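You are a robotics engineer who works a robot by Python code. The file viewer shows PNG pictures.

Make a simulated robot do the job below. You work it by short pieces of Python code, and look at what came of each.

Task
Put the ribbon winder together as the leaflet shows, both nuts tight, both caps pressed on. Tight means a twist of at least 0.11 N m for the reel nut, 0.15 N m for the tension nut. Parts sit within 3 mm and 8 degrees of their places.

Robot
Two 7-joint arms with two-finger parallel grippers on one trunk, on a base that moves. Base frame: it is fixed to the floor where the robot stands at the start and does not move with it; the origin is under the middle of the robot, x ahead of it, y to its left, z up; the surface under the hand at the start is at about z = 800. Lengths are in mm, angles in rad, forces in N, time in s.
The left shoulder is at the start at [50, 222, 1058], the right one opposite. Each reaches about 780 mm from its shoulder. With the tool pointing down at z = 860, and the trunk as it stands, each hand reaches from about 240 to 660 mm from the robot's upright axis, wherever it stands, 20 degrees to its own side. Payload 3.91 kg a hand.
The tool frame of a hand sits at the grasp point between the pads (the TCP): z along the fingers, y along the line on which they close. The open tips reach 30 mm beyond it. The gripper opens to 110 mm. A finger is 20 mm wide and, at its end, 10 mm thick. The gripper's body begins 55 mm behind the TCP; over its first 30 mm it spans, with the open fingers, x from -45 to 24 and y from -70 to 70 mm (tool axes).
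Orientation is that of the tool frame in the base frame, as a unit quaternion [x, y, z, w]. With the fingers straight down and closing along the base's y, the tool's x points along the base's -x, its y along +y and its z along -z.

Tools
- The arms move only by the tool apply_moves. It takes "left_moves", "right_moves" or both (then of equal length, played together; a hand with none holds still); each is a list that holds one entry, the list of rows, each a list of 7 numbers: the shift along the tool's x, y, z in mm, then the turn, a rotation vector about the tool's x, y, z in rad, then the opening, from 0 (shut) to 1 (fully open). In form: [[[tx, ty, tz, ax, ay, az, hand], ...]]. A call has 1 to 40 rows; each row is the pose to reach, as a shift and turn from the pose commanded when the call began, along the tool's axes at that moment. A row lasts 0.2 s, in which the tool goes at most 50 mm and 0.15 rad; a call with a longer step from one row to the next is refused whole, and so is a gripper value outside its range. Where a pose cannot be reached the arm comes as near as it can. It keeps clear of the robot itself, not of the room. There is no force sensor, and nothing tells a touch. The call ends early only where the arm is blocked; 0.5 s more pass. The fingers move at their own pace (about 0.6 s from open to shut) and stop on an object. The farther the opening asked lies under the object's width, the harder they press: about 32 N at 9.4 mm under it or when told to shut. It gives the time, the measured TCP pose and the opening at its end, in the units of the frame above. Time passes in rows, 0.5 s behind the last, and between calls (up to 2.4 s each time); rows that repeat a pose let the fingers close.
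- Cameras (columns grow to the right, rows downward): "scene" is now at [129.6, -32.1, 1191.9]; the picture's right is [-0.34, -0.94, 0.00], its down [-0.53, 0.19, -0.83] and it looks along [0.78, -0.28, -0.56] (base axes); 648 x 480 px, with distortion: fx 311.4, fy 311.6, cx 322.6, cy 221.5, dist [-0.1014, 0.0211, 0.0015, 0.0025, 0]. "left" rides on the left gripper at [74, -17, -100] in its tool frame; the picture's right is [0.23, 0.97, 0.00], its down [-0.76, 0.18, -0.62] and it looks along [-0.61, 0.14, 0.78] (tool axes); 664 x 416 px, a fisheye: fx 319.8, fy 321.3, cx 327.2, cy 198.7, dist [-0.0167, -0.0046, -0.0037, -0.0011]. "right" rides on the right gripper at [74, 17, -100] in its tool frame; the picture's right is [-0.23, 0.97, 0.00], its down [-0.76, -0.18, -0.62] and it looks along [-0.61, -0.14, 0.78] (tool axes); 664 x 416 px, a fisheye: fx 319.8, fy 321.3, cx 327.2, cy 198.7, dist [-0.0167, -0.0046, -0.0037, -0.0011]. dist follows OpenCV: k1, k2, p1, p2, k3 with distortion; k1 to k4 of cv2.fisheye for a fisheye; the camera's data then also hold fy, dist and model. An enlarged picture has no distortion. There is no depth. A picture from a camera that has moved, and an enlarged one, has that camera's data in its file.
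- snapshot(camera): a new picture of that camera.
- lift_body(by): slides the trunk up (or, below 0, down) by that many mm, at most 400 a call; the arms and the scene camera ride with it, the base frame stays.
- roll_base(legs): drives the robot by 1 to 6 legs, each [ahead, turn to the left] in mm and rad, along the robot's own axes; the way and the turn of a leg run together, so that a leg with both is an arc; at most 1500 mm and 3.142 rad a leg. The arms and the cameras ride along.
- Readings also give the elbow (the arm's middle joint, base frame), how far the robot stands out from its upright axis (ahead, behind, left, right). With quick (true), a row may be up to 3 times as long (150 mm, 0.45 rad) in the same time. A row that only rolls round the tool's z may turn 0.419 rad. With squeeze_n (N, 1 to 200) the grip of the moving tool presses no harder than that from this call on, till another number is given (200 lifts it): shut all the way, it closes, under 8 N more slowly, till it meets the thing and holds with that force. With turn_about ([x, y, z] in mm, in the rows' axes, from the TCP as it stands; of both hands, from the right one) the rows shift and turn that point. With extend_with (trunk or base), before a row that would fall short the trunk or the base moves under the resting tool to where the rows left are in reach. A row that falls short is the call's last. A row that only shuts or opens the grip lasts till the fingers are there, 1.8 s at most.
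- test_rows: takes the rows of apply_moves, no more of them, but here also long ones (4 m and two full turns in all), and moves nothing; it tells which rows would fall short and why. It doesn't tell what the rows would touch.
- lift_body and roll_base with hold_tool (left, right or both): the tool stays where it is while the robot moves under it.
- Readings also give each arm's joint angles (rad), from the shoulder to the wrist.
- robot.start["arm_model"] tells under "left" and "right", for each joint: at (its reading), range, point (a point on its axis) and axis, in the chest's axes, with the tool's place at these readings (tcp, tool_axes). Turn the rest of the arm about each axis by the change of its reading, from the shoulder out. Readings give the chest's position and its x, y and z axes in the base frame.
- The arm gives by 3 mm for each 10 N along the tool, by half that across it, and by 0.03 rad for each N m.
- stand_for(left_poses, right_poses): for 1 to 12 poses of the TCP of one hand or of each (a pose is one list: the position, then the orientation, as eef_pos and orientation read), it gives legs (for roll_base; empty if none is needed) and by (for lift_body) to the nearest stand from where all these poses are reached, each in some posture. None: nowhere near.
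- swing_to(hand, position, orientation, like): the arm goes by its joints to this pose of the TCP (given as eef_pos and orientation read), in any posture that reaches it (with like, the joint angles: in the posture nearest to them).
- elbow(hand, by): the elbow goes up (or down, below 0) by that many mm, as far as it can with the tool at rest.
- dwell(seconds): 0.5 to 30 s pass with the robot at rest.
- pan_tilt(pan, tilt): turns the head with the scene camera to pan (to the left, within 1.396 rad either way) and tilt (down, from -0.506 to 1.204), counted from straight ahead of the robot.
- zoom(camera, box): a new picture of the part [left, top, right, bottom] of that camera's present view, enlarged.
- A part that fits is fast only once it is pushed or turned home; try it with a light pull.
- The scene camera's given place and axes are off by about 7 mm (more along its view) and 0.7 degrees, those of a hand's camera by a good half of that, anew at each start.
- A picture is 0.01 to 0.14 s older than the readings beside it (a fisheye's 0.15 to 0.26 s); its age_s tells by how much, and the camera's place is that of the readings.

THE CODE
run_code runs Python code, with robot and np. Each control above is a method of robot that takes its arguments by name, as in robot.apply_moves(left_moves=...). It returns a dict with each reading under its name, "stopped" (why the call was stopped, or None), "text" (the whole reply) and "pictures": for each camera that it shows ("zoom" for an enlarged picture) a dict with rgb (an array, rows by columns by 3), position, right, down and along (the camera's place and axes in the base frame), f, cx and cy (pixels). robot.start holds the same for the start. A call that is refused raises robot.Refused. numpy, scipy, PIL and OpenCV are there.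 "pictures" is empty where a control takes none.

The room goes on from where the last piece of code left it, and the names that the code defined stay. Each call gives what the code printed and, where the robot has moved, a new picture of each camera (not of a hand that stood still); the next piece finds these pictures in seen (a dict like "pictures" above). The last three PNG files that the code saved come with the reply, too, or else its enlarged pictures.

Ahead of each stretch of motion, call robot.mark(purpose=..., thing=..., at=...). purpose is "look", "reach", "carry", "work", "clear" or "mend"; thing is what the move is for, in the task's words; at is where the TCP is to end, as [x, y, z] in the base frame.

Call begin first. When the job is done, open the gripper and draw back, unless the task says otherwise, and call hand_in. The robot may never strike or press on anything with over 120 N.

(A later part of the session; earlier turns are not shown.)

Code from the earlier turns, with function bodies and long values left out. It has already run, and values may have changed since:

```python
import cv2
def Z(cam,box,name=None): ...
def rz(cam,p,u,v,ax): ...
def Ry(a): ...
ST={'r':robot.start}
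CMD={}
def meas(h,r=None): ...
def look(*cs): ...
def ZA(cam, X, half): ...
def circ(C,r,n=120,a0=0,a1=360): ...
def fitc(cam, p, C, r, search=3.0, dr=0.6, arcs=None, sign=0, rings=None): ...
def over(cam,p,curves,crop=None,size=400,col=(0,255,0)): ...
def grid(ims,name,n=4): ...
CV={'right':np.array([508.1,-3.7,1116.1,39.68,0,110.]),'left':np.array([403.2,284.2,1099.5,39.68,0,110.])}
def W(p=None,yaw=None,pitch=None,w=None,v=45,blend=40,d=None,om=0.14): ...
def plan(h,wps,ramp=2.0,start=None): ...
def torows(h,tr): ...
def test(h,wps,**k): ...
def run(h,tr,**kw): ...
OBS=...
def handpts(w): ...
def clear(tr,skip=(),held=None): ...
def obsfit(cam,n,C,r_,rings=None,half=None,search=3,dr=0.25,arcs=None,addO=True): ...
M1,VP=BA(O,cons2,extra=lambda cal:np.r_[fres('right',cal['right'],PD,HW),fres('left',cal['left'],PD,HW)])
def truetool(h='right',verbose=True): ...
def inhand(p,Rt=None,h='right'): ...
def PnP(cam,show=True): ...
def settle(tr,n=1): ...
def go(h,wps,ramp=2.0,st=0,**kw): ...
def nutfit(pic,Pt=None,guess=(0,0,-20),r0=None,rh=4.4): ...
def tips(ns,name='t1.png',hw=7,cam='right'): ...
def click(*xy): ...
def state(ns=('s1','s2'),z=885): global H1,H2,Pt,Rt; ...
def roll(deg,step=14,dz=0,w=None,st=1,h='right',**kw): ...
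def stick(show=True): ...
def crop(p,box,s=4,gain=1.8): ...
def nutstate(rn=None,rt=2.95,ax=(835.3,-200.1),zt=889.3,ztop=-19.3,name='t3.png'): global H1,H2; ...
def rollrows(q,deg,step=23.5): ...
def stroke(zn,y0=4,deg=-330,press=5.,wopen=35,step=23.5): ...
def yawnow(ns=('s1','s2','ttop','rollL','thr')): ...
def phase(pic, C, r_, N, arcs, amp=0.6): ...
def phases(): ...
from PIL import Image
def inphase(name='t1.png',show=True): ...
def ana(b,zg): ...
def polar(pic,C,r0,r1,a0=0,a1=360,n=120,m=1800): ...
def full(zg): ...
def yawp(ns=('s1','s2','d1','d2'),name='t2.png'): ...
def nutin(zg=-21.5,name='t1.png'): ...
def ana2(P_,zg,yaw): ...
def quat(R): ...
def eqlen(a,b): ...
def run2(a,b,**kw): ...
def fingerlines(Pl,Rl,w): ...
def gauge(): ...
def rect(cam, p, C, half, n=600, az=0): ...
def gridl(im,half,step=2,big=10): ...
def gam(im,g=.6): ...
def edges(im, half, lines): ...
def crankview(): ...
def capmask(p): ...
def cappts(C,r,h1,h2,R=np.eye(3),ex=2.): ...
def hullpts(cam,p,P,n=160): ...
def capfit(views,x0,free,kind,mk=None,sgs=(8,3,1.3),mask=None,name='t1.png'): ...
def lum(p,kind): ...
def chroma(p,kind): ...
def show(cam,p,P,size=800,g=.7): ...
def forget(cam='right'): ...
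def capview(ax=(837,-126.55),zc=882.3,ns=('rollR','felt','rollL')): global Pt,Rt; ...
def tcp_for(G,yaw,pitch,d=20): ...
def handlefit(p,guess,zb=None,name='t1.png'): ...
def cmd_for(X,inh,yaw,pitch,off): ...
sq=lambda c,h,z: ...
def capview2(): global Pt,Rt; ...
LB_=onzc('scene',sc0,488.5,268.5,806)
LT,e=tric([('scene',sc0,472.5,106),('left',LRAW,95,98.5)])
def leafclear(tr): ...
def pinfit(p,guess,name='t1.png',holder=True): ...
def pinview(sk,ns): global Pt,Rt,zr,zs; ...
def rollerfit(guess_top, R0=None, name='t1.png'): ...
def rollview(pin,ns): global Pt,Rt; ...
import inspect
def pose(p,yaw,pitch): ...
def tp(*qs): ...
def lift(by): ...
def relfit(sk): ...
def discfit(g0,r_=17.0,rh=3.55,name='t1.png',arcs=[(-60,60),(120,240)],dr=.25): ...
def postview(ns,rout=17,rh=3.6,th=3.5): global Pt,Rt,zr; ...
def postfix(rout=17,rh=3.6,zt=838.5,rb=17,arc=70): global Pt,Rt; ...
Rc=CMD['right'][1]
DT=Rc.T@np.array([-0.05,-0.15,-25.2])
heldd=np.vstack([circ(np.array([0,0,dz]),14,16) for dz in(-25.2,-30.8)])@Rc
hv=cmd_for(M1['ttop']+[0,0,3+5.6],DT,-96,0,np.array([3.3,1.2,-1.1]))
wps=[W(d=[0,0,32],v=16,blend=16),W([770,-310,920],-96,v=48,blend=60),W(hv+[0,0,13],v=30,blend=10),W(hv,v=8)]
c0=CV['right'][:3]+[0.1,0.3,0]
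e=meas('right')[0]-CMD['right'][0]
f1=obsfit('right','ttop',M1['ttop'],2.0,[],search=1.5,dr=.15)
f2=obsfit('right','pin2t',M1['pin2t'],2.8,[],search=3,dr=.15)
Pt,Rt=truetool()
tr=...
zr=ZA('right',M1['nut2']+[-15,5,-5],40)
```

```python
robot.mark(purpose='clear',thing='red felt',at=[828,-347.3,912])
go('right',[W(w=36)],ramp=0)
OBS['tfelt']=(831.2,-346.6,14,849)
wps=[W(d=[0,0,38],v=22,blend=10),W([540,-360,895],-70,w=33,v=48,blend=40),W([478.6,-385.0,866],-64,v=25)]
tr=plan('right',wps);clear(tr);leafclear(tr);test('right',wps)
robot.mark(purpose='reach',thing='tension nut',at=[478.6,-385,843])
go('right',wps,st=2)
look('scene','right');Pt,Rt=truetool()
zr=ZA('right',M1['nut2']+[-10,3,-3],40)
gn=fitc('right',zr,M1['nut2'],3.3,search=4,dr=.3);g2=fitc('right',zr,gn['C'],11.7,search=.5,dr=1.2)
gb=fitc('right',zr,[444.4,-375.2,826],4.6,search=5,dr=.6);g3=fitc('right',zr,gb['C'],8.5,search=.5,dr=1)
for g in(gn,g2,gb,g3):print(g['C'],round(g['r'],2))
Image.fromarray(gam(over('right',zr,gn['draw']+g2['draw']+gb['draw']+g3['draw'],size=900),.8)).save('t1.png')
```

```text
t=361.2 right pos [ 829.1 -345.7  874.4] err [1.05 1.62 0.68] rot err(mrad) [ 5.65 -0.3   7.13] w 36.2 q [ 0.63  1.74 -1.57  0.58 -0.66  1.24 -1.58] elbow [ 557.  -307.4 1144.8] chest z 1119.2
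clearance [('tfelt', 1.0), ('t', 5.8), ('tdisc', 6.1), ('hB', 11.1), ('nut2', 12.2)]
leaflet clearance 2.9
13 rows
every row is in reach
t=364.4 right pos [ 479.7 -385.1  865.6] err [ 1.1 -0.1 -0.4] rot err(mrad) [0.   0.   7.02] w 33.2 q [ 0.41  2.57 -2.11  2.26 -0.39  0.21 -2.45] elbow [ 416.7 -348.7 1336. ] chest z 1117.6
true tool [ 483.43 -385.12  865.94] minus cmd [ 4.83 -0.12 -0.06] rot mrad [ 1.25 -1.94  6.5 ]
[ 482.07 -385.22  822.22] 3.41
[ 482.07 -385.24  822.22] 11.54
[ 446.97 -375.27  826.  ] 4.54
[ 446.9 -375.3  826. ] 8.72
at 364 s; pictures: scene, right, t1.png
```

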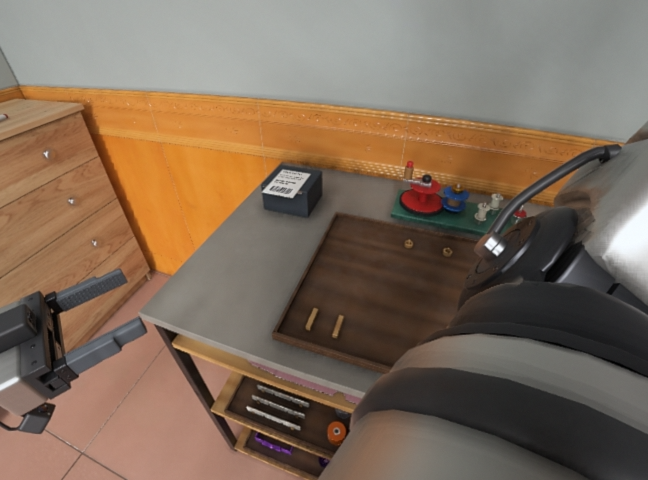

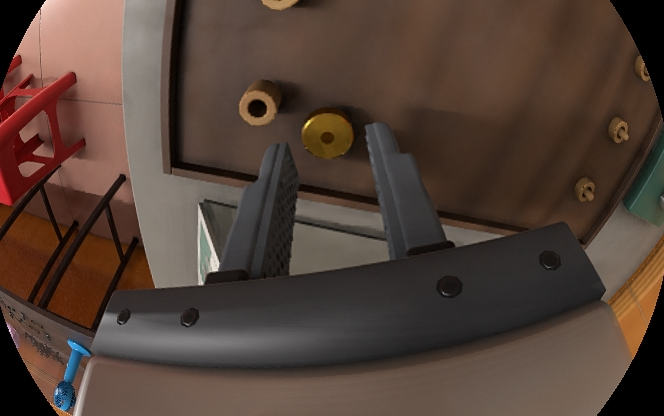

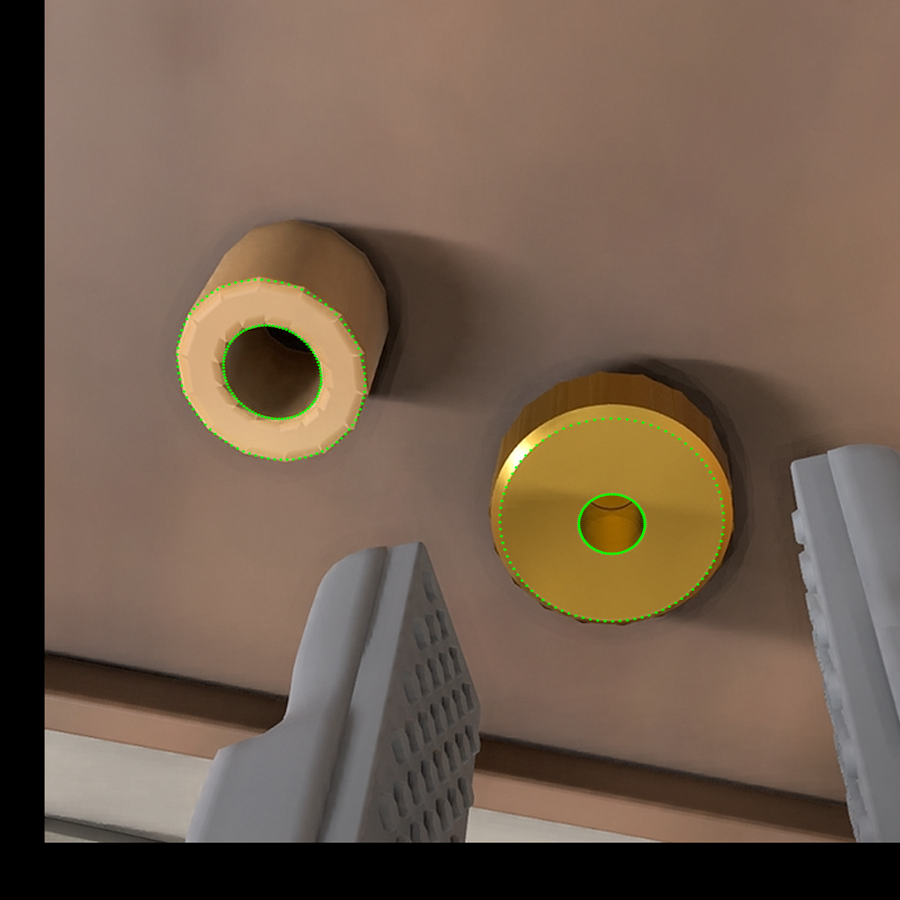

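```python
go('right',[W([477.2,-384.8,842.8],v=10)],ramp=2)
go('right',[W(w=0)],ramp=0,squeeze_n=200)
look('right')
def nut2in(g0=(0,0,-20),name='t1.png',tip=None):
    Rc=CMD['right'][1];q=inhand(Z('right',[291,113,371,203]),Rc)
    g=fitc('right',q,g0,11.55,search=3,dr=.3,arcs=[(-60,60),(120,240)]);o=q['_pose'][0];C=o+(g['C']-o)*11.6/g['r'];dr_=g['draw'];out=None
    print('nut fit',g['C'],round(g['r'],3),'scaled',C)
    if tip is None:
        gh=fitc('right',q,g['C'],3.4,search=1,dr=.3);print('hole',gh['C'],round(gh['r'],2));dr_=dr_+gh['draw']
    else:
        gt=fitc('right',q,g['C']+[0,0,tip],2.0,search=1.5,dr=.1);r_,zz=rz('right',q,*gt['uv'],g['C']);out=zz-g['C'][2];print('tip above nut',round(out,2),'miss',round(r_,2));dr_=dr_+gt['draw']
    Image.fromarray(gam(over('right',q,dr_,size=900),.9)).save(name);return g['C'],C,q,out
N0=nut2in()
```

```text
t=365.7 right pos [ 479.9 -385.6  842.5] err [ 2.7 -0.8 -0.3] rot err(mrad) [ 1.7  -1.06  4.27] w 33.2 q [ 0.45  2.48 -2.15  2.24 -0.4   0.14 -2.44] elbow [ 427.4 -356.2 1316. ] chest z 1117.6
t=366.3 right pos [ 479.9 -385.7  842.4] err [ 2.7 -0.9 -0.4] rot err(mrad) [ 1.7  -1.06  4.27] w 23.7 q [ 0.45  2.48 -2.16  2.24 -0.4   0.14 -2.44] elbow [ 427.4 -356.2 1316. ] chest z 1117.6
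nut fit [ -0.05   0.18 -20.  ] 11.61 scaled [ -0.07   0.24 -19.9 ]
hole [ -0.06   0.19 -20.  ] 3.43
at 366 s; pictures: scene, right, t1.png
```

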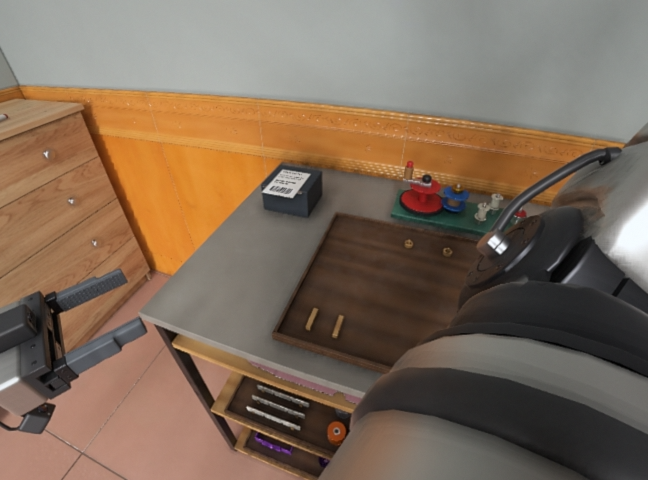

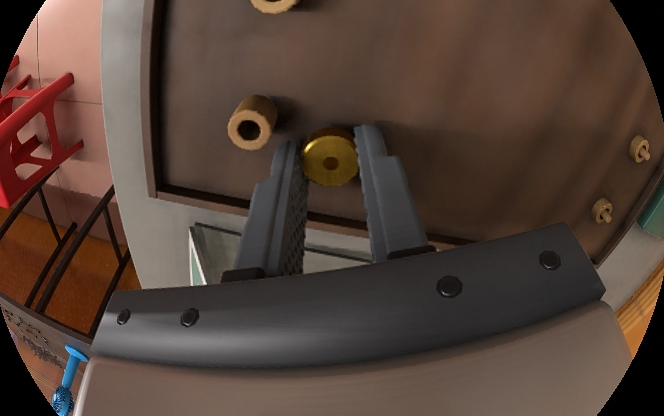

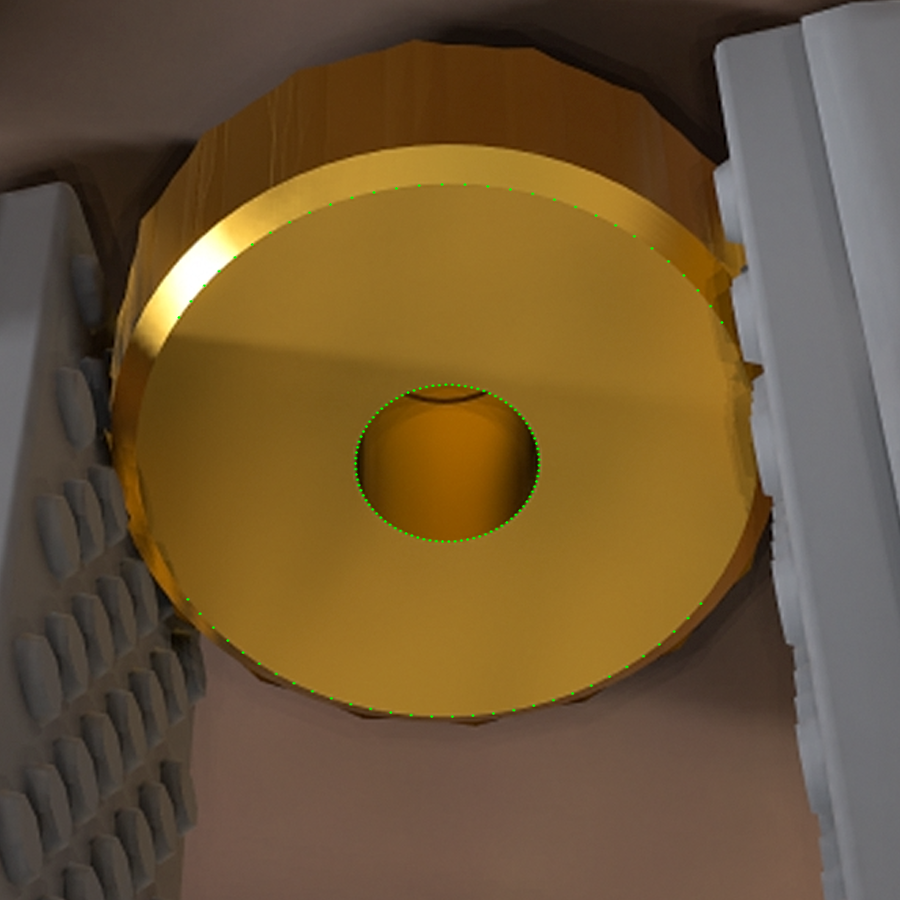

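```python
Rc=CMD['right'][1];DT=Rc.T@np.array([-0.06,0.2,-20.0]);OBS.pop('nut2',None)
heldn=np.vstack([circ(np.array([0,0,dz]),r_,16) for dz,r_ in((-20,13),(-30,13),(-35,8))])@Rc
hv=cmd_for(M1['ttop']+[0,0,3+15],DT,-26,0,np.array([2.9,1.1,-1.0]));print(hv)
wps=[W(d=[0,0,24],v=14,blend=10),W([620,-360,895],v=45,blend=50),W([790,-348,922],-26,v=45,blend=40),W(hv+[0,0,12],v=25,blend=10),W(hv,v=8)]
tr=plan('right',wps);clear(tr,held=heldn);leafclear(tr);test('right',wps)
robot.mark(purpose='carry',thing='tension nut onto the post',at=[float(hv[0]),float(hv[1]),889])
go('right',wps,st=2)
look('scene','right');Pt,Rt=truetool()
zr=ZA('right',M1['ttop']+[0,0,0],34);B_=Pt+Rt@DT
Image.fromarray(gam(over('right',zr,[circ(B_,11.6,40),circ(np.r_[M1['ttop'][:2],848.5],13.75,30),circ(np.r_[M1['ttop'][:2],842.5],17,30),circ(M1['ttop'],2,16)],size=1000),.8)).save('t1.png')
```

```text
[ 828.5  -347.79  905.42]
clearance [('t', 2.7), ('hB', 10.7), ('tfelt', 21.4), ('tdisc', 27.9), ('tc', 34.4)]
leaflet clearance 3.1
14 rows
every row is in reach
t=369.6 right pos [ 829.6 -345.4  905.8] err [1.1  2.39 0.38] rot err(mrad) [ 5.4  -3.3   4.08] w 23.7 q [ 0.29  1.81 -1.38  0.61 -0.49  1.25 -2.83] elbow [ 553.9 -297.4 1165.9] chest z 1118.0
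true tool [ 831.4  -346.52  904.68] minus cmd [ 2.9   1.27 -0.74] rot mrad [ 3.5  -2.45  4.18]
at 370 s; pictures: scene, right, t1.png
```

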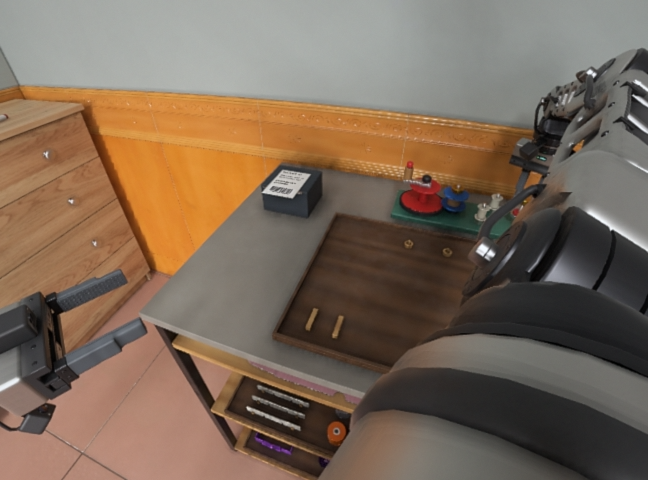

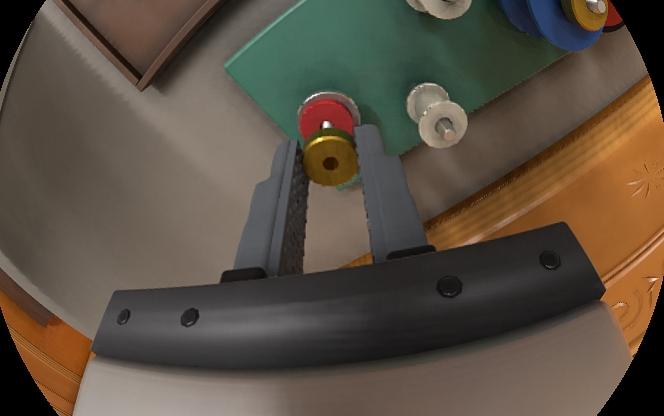

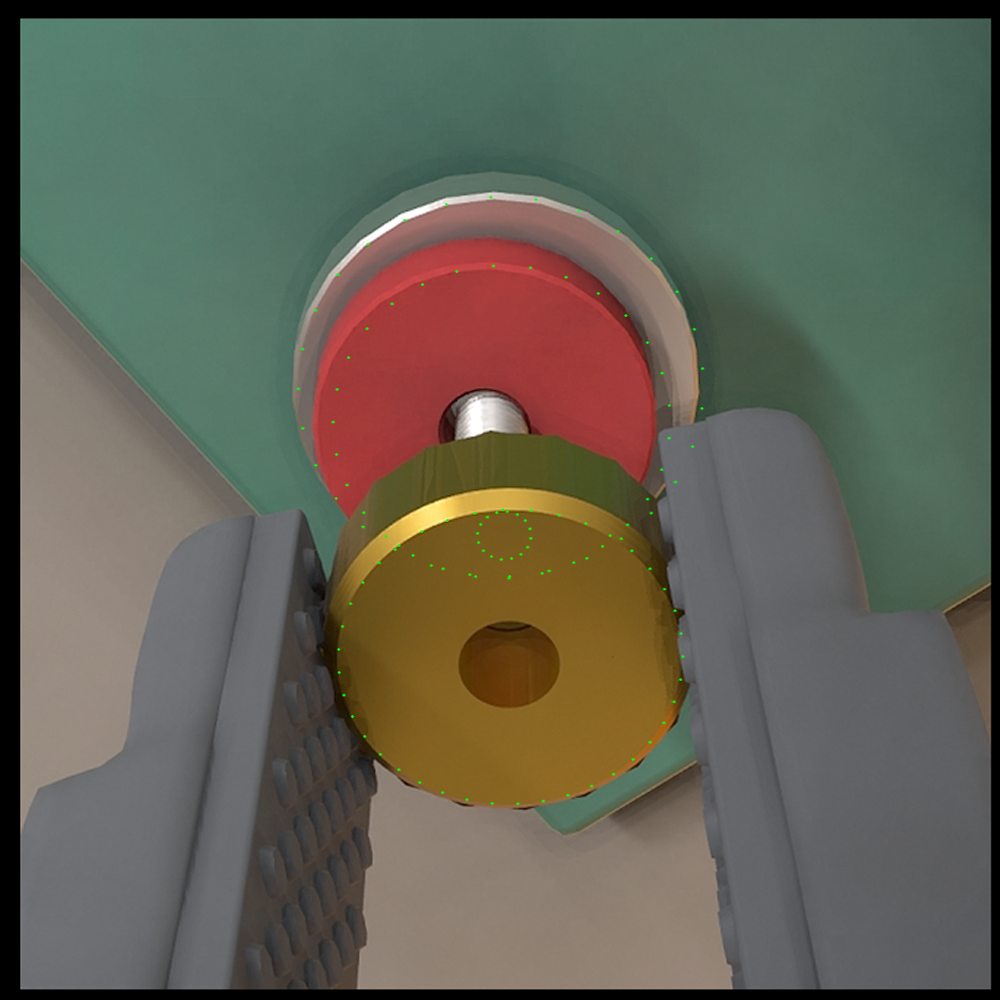

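```python
f2=obsfit('right','pin2t',M1['pin2t'],2.8,[],search=3,dr=.15)
f1=obsfit('right','tf',np.r_[M1['ttop'][:2],848.3],3.4,[(13.75,0,[(-90,90)])],search=2,dr=.05,arcs=[(-90,90)],half=22,addO=False)
f3=obsfit('right','td',np.r_[M1['ttop'][:2],842.0],17,[],search=2,dr=.1,arcs=[(-90,90)],half=24,addO=False)
g=fitc('right',zr,Pt+Rt@DT,11.6,search=1,dr=.1);print('nut',g['C'],g['r'],Pt+Rt@DT)
zp=ZA('right',np.r_[M1['ttop'][:2],850],8)
Ax=np.r_[M1['ttop'][:2],0]+np.r_[(f2['C']-M1['pin2t'])[:2],0]
grid([f1['im'],f2['im'],f3['im'],over('right',zp,[circ(Ax+[0,0,z],3,24) for z in(848,852)])],'t2.png');print(Ax)
```

```text
right pin2t [ 861.12 -297.62  869.8 ] r 2.805 s 3.06
right tf [ 830.21 -347.63  848.3 ] r 3.436 s 3.68
right td [ 830.84 -346.87  842.  ] r 17.024 s 6.0
nut [ 831.34 -346.48  884.68] 11.67734061974546 [ 831.28 -346.33  884.68]
[ 831.55 -346.99    0.  ]
at 370 s; pictures: t2.png
```

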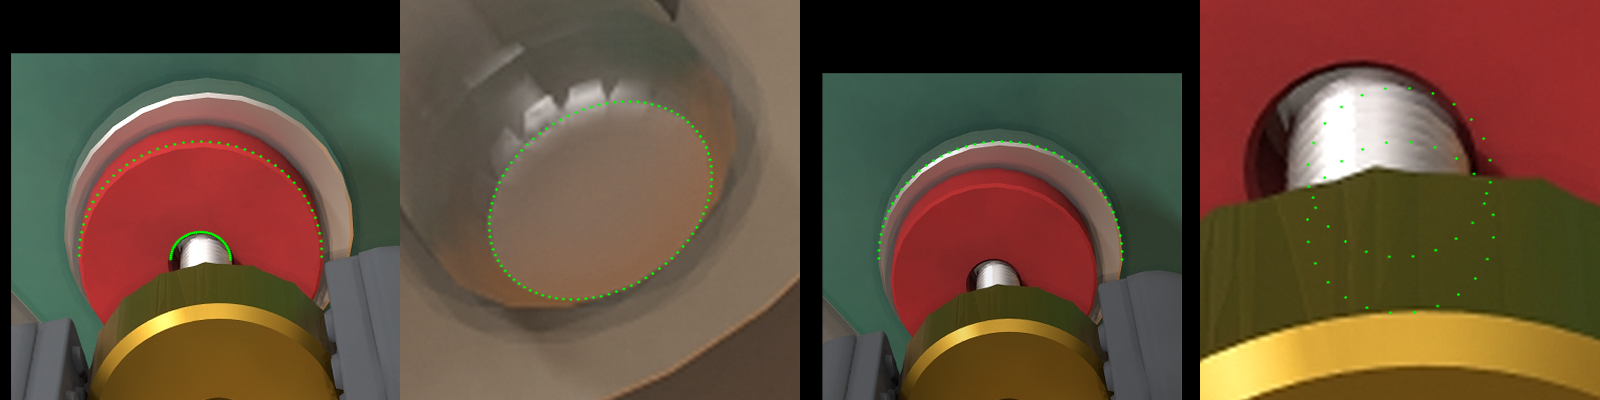

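```python
c0=CV['right'][:3]+[-0.35,-1.0,0]
r=go('right',[W(c0+[0,0,-.8],v=2,blend=.4),W(c0+[0,0,-10],v=2.4)],ramp=0,st=0)
e=meas('right')[0]-CMD['right'][0]
if e[2]<2.0:
    r=go('right',[W(c0+[0,0,-19],v=2.5)],ramp=0,st=1)
look('scene','right');N1=nut2in();Pt,Rt=truetool()
```

```text
t=370.9 right pos [ 829.9 -346.5  896.3] err [1.75 2.29 0.88] rot err(mrad) [ 3.45 -2.85  4.08] w 23.7 q [ 0.3   1.79 -1.41  0.61 -0.48  1.23 -2.83] elbow [ 555.5 -300.5 1161.3] chest z 1118.0
t=372.0 right pos [ 829.9 -346.1  886.3] err [ 1.75  2.69 -0.12] rot err(mrad) [ 5.4  -3.3   4.08] w 23.7 q [ 0.3   1.77 -1.42  0.59 -0.47  1.22 -2.84] elbow [ 555.2 -297.7 1157. ] chest z 1118.1
nut fit [ -0.09   0.01 -20.  ] 11.728 scaled [ -0.7    0.49 -18.75]
hole [ -0.27   0.11 -20.  ] 3.41
true tool [ 832.04 -345.49  887.03] minus cmd [3.89 3.3  0.6 ] rot mrad [ 2.01 -2.04  3.78]
at 372 s; pictures: scene, right, t1.png
```

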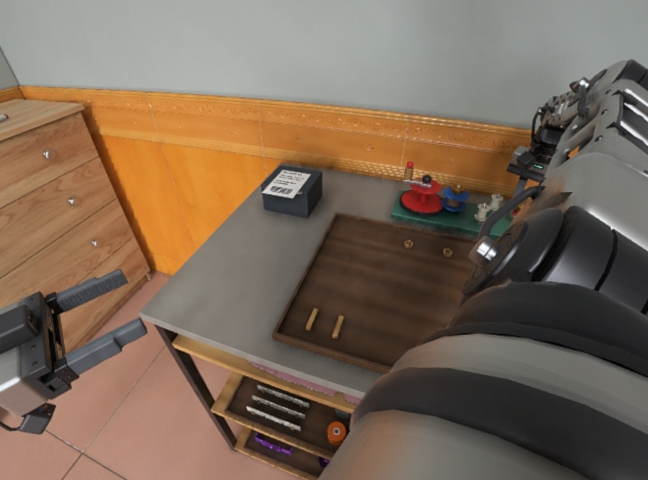

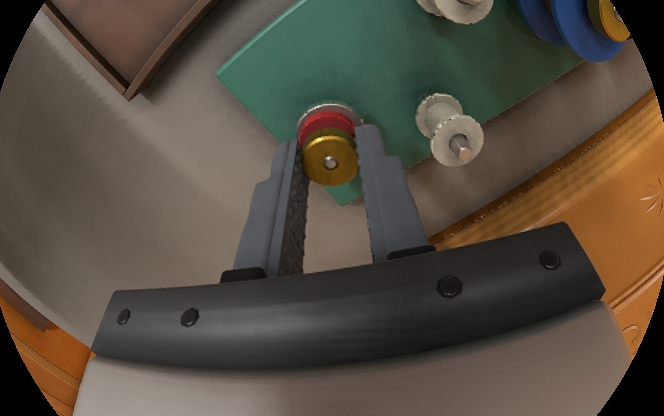

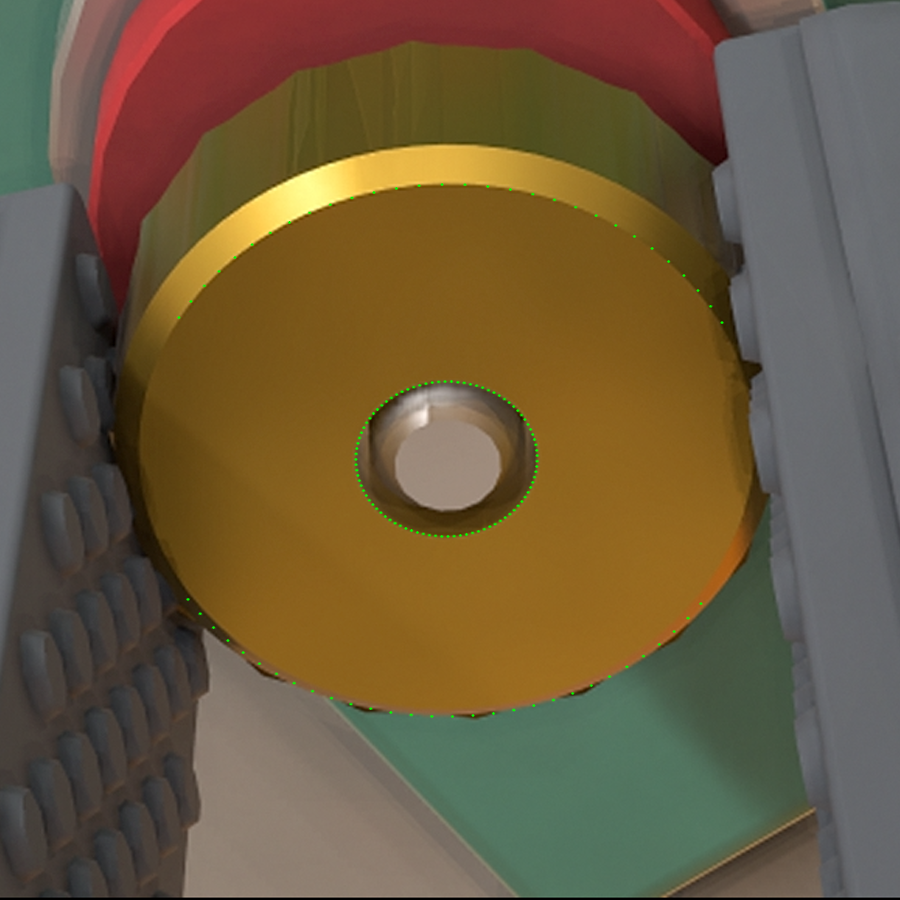

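```python
N1=nut2in(tip=0.2)
robot.mark(purpose='work',thing='tension nut',at=[float(CV['right'][0]),float(CV['right'][1]),883.5])
q=CV['right'].copy();q[2]-=4.0
tr=np.vstack([q,q,rollrows(q,-322)]);print(robot.test_rows(right_moves=[torows('right',tr)])['text'])
run('right',settle(tr,2))
look('scene','right');N2=nut2in(tip=1.0)
```

```text
nut fit [ -0.08   0.01 -20.  ] 11.728 scaled [ -0.7    0.49 -18.75]
tip above nut 0.07 miss 0.01
every row is in reach
t=375.9 right pos [ 829.8 -346.7  885. ] err [1.65 2.09 2.58] rot err(mrad) [ 2.62 -5.76  5.03] w 23.6 q [-0.46  1.8  -1.22  0.59  0.14  1.18  2.6 ] elbow [ 569.8 -262.  1163.4] chest z 1123.2
nut fit [  0.24  -0.04 -20.  ] 11.731 scaled [ -0.57  -0.04 -18.72]
tip above nut 1.07 miss 0.02
at 376 s; pictures: scene, right, left, t1.png
```

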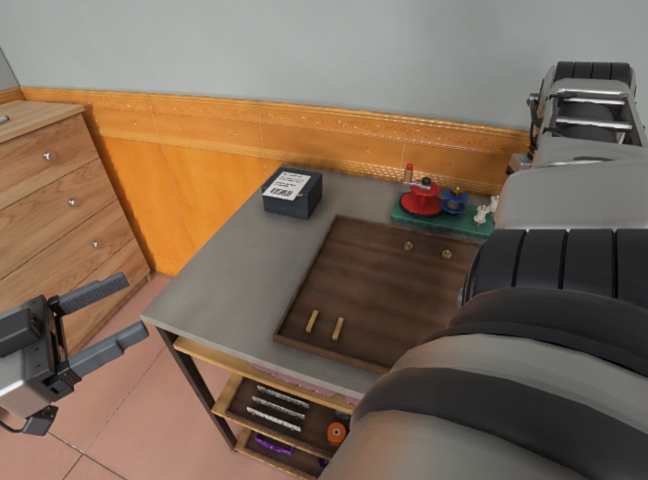

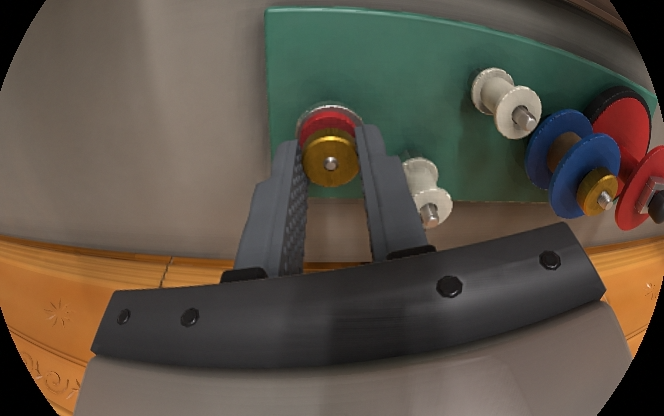

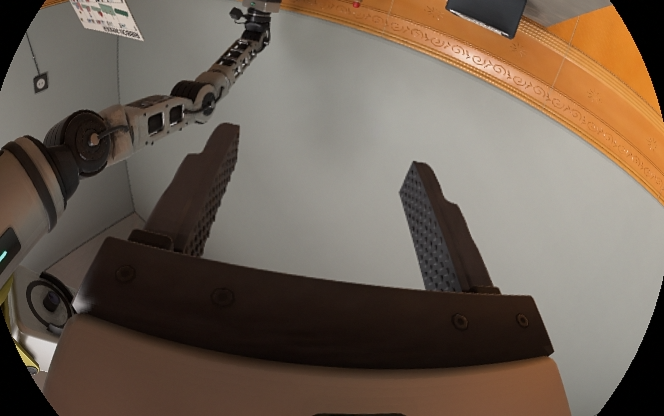

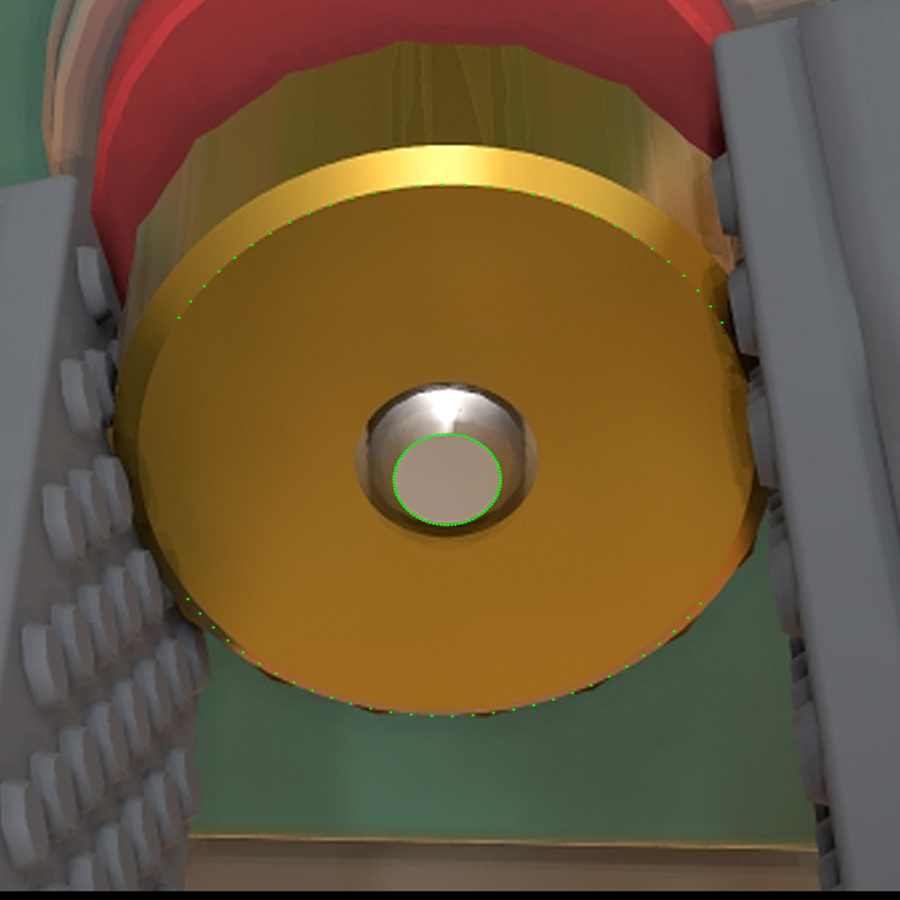

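```python
tr=stroke(885.4,y0=-32,deg=-326,press=2.,wopen=34);print(len(tr),robot.test_rows(right_moves=[torows('right',tr[:40])])['text'])
run('right',settle(tr,2))
look('scene','right');N3=nut2in(tip=2.0)
```

```text
35 every row is in reach
t=384.3 right pos [ 830.7 -347.4  884. ] err [2.55 1.39 0.6 ] rot err(mrad) [ 4.07 -3.93 -2.91] w 23.7 q [-0.41  1.79 -1.23  0.59  0.08  1.19  2.8 ] elbow [ 569.6 -268.2 1165.8] chest z 1123.2
nut fit [  0.73  -0.13 -20.  ] 11.832 scaled [ -0.67   0.11 -17.75]
tip above nut 1.98 miss 0.02
at 384 s; pictures: scene, right, left, t1.png
```

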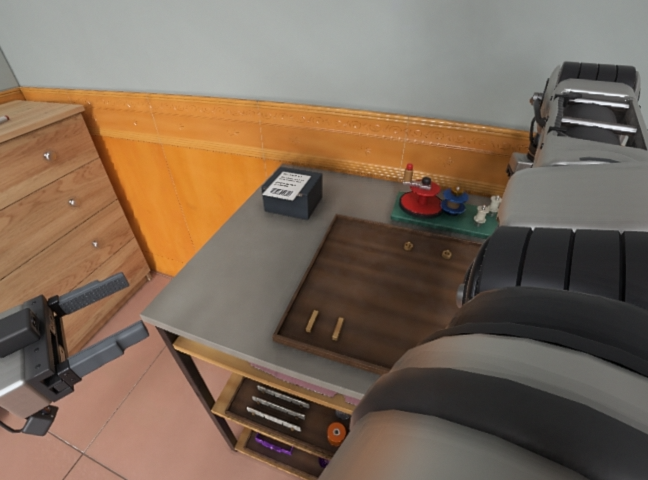

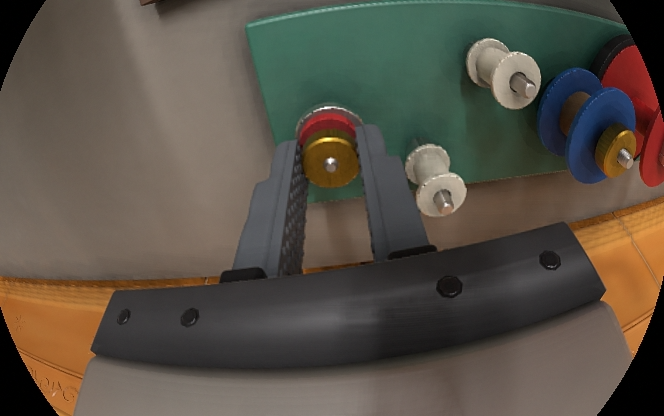

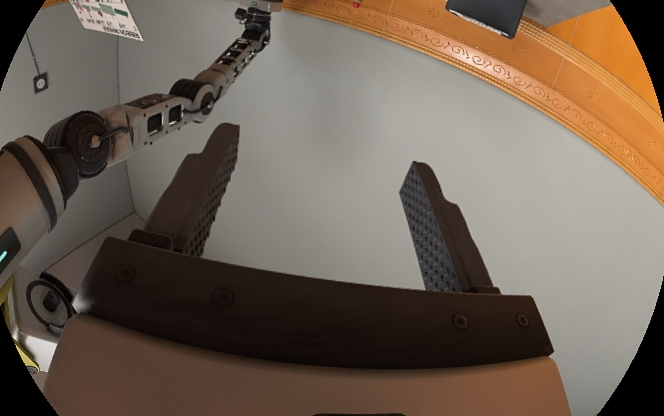

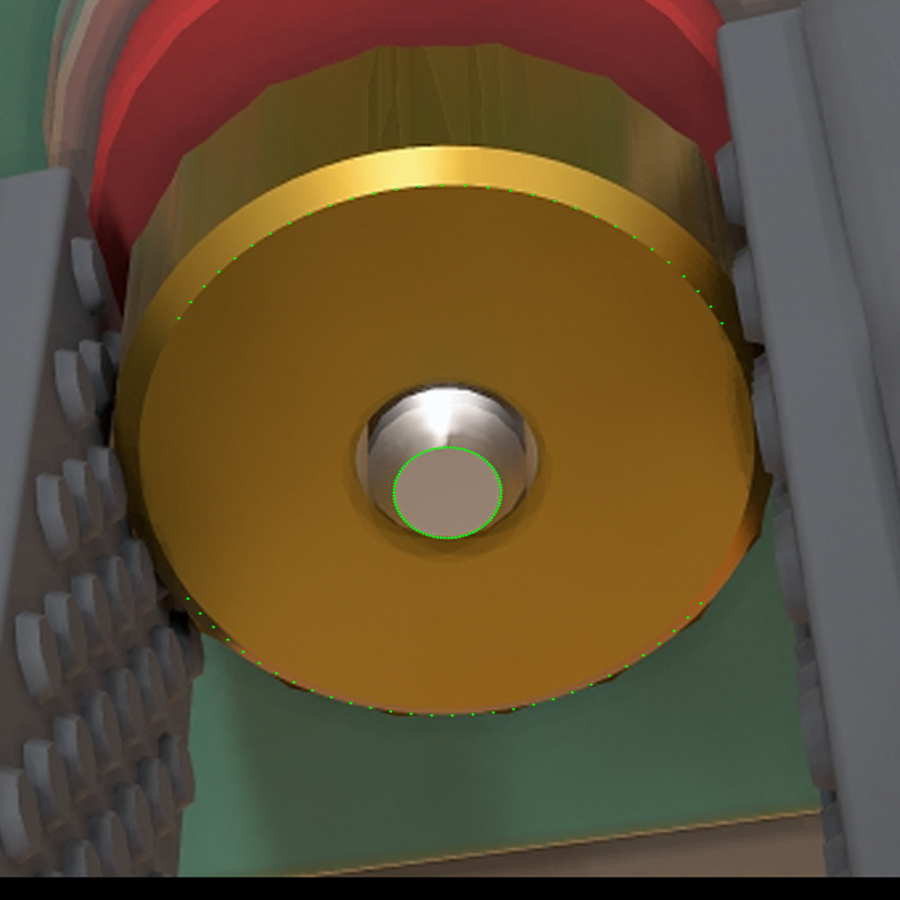

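```python
tr=stroke(884.9,y0=-32,deg=-326,press=1.5,wopen=34)
run('right',settle(tr,2))
look('scene','right');N4=nut2in(tip=2.9)
```

```text
t=392.4 right pos [ 830.8 -347.4  883.5] err [2.65 1.39 0.1 ] rot err(mrad) [ 2.03 -1.96  1.09] w 23.7 q [-0.4   1.79 -1.23  0.58  0.07  1.19  2.81] elbow [ 565.5 -267.4 1161.8] chest z 1122.1
nut fit [  0.42  -0.08 -20.  ] 11.767 scaled [ -0.59   0.09 -18.37]
tip above nut 2.9 miss 0.03
at 392 s; pictures: scene, t1.png
```

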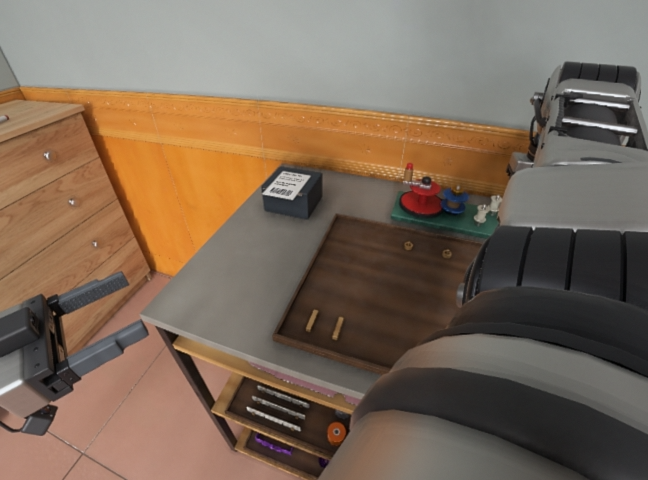

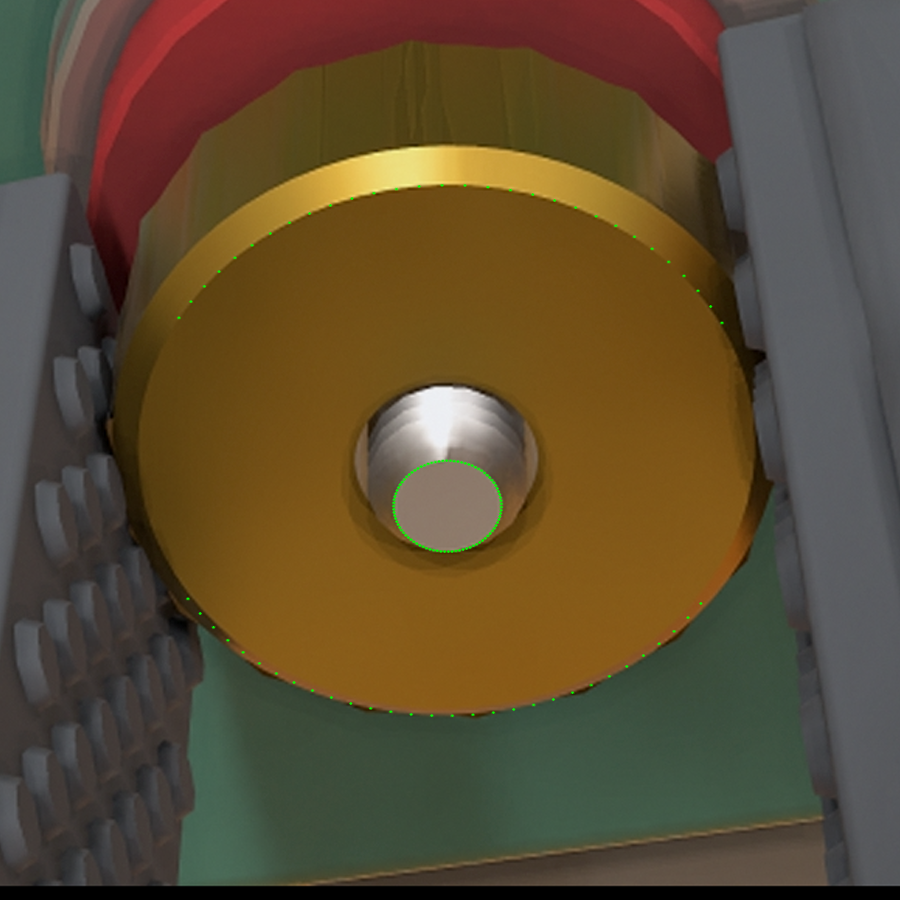

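```python
tr=stroke(884.2,y0=-32,deg=-120,press=1.0,wopen=34)
run('right',settle(tr,2))
look('scene','right');N5=nut2in(tip=3.2)
```

```text
t=399.0 right pos [ 829.5 -347.6  883.7] err [1.35 1.19 0.5 ] rot err(mrad) [0.   0.   6.11] w 23.5 q [ 0.1   1.76 -1.37  0.59 -0.32  1.2  -0.68] elbow [ 558.5 -289.2 1159.2] chest z 1122.1
nut fit [ -0.04   0.11 -20.  ] 11.658 scaled [  0.3    0.21 -19.43]
tip above nut 3.34 miss 0.01
at 399 s; pictures: scene, right, t1.png
```

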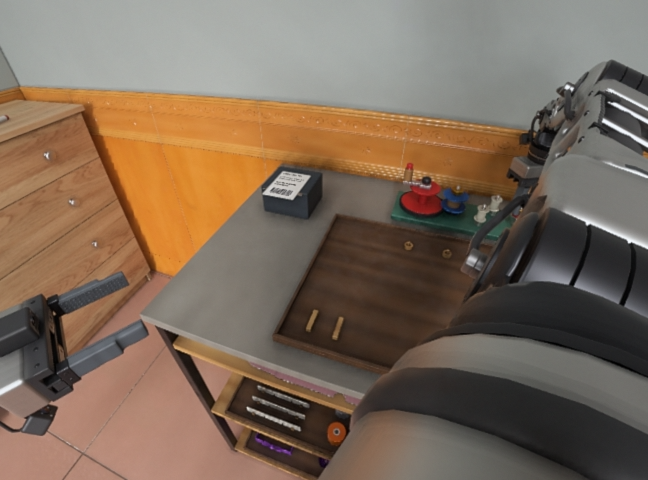

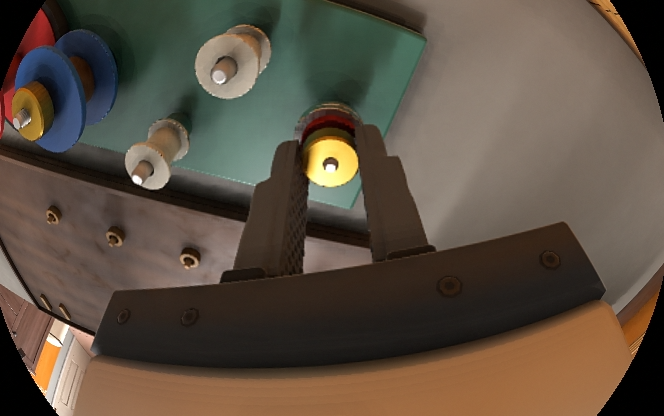

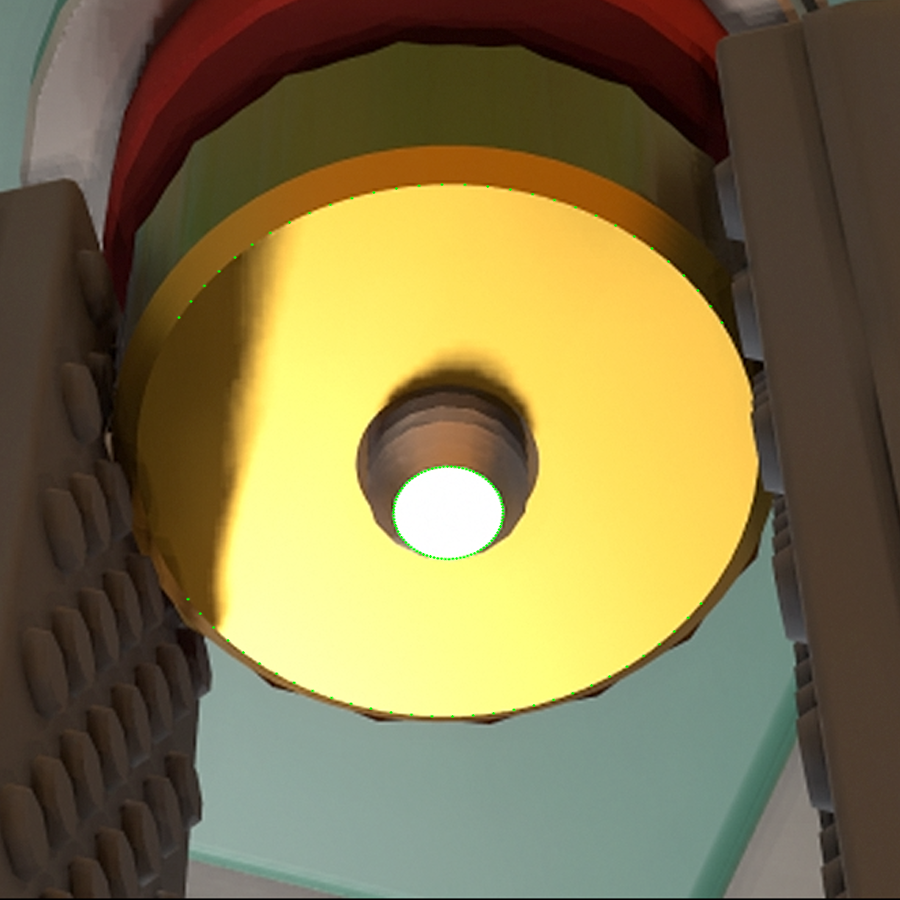

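```python
roll(-206,step=23.5,dz=-0.5,st=2)
look('scene','right');N6=nut2in(tip=3.8)
```

```text
t=401.5 right pos [ 829.9 -347.3  883.3] err [1.75 1.49 0.6 ] rot err(mrad) [ 2.03 -1.96  7.09] w 23.5 q [-0.43  1.8  -1.24  0.59  0.11  1.19  2.78] elbow [ 567.2 -264.  1161.6] chest z 1119.9
nut fit [  1.18  -0.1  -20.  ] 11.799 scaled [ -0.03   0.1  -18.07]
tip above nut 3.33 miss 0.02
at 402 s; pictures: scene, right, t1.png
```

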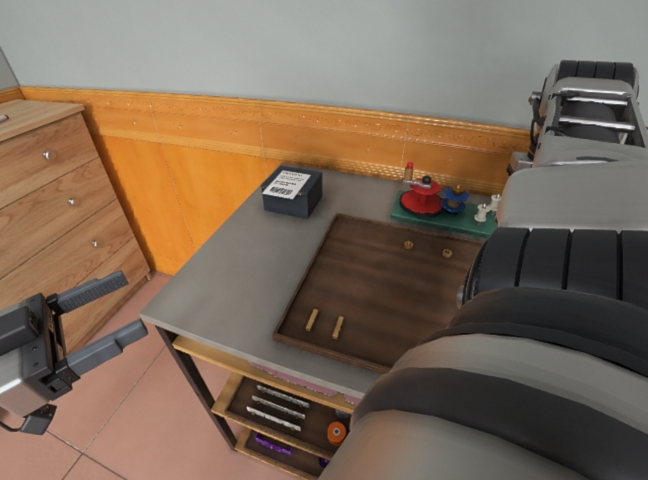

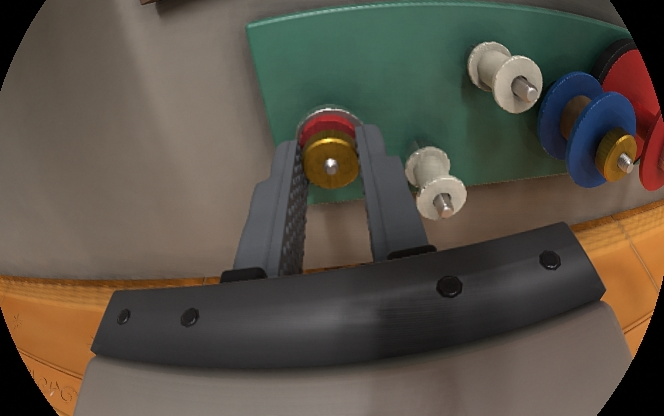

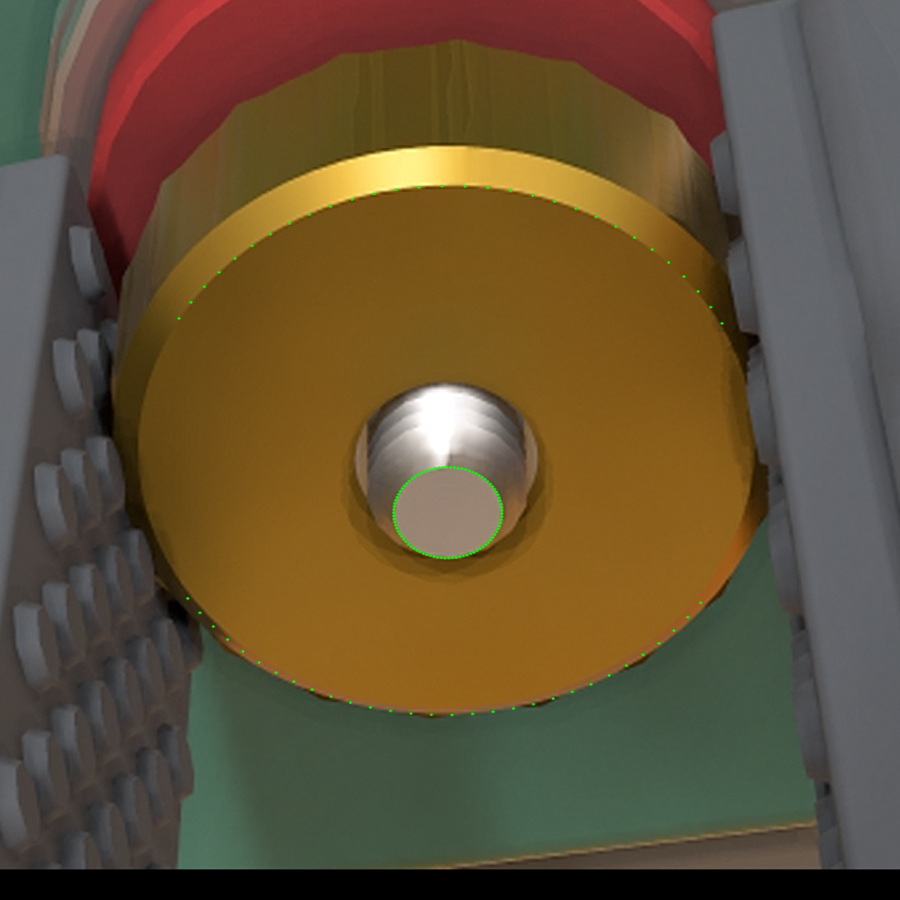

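```python
BX=[[240,0,340,70],[450,20,560,120],[530,60,640,200],[400,130,490,225],[230,150,300,280],[60,230,200,330],[500,150,640,260],[130,0,260,100]]
TA=[Z('right',b) for b in BX];rA=ST['r']
robot.mark(purpose='clear',thing='tension nut',at=[float(CV['right'][0]),float(CV['right'][1]),960])
go('right',[W(w=35)],ramp=0,st=1)
look('scene','right');TB=[Z('right',b) for b in BX];rB=ST['r']
print(rA['right_joint angles'],rB['right_joint angles'])
grid([cv2.resize(t['rgb'],(300,300)) for t in TB],'t1.png')
```

```text
t=402.3 right pos [ 828.7 -347.3  882.3] err [ 0.55  1.49 -0.4 ] rot err(mrad) [ 4.03 -1.93  5.09] w 35.4 q [-0.43  1.8  -1.24  0.58  0.11  1.19  2.78] elbow [ 566.9 -265.1 1163. ] chest z 1120.0
[-0.426, 1.799, -1.236, 0.593, 0.112, 1.189, 2.782] [-0.426, 1.796, -1.236, 0.585, 0.112, 1.192, 2.784]
at 402 s; pictures: scene, right, t1.png
```

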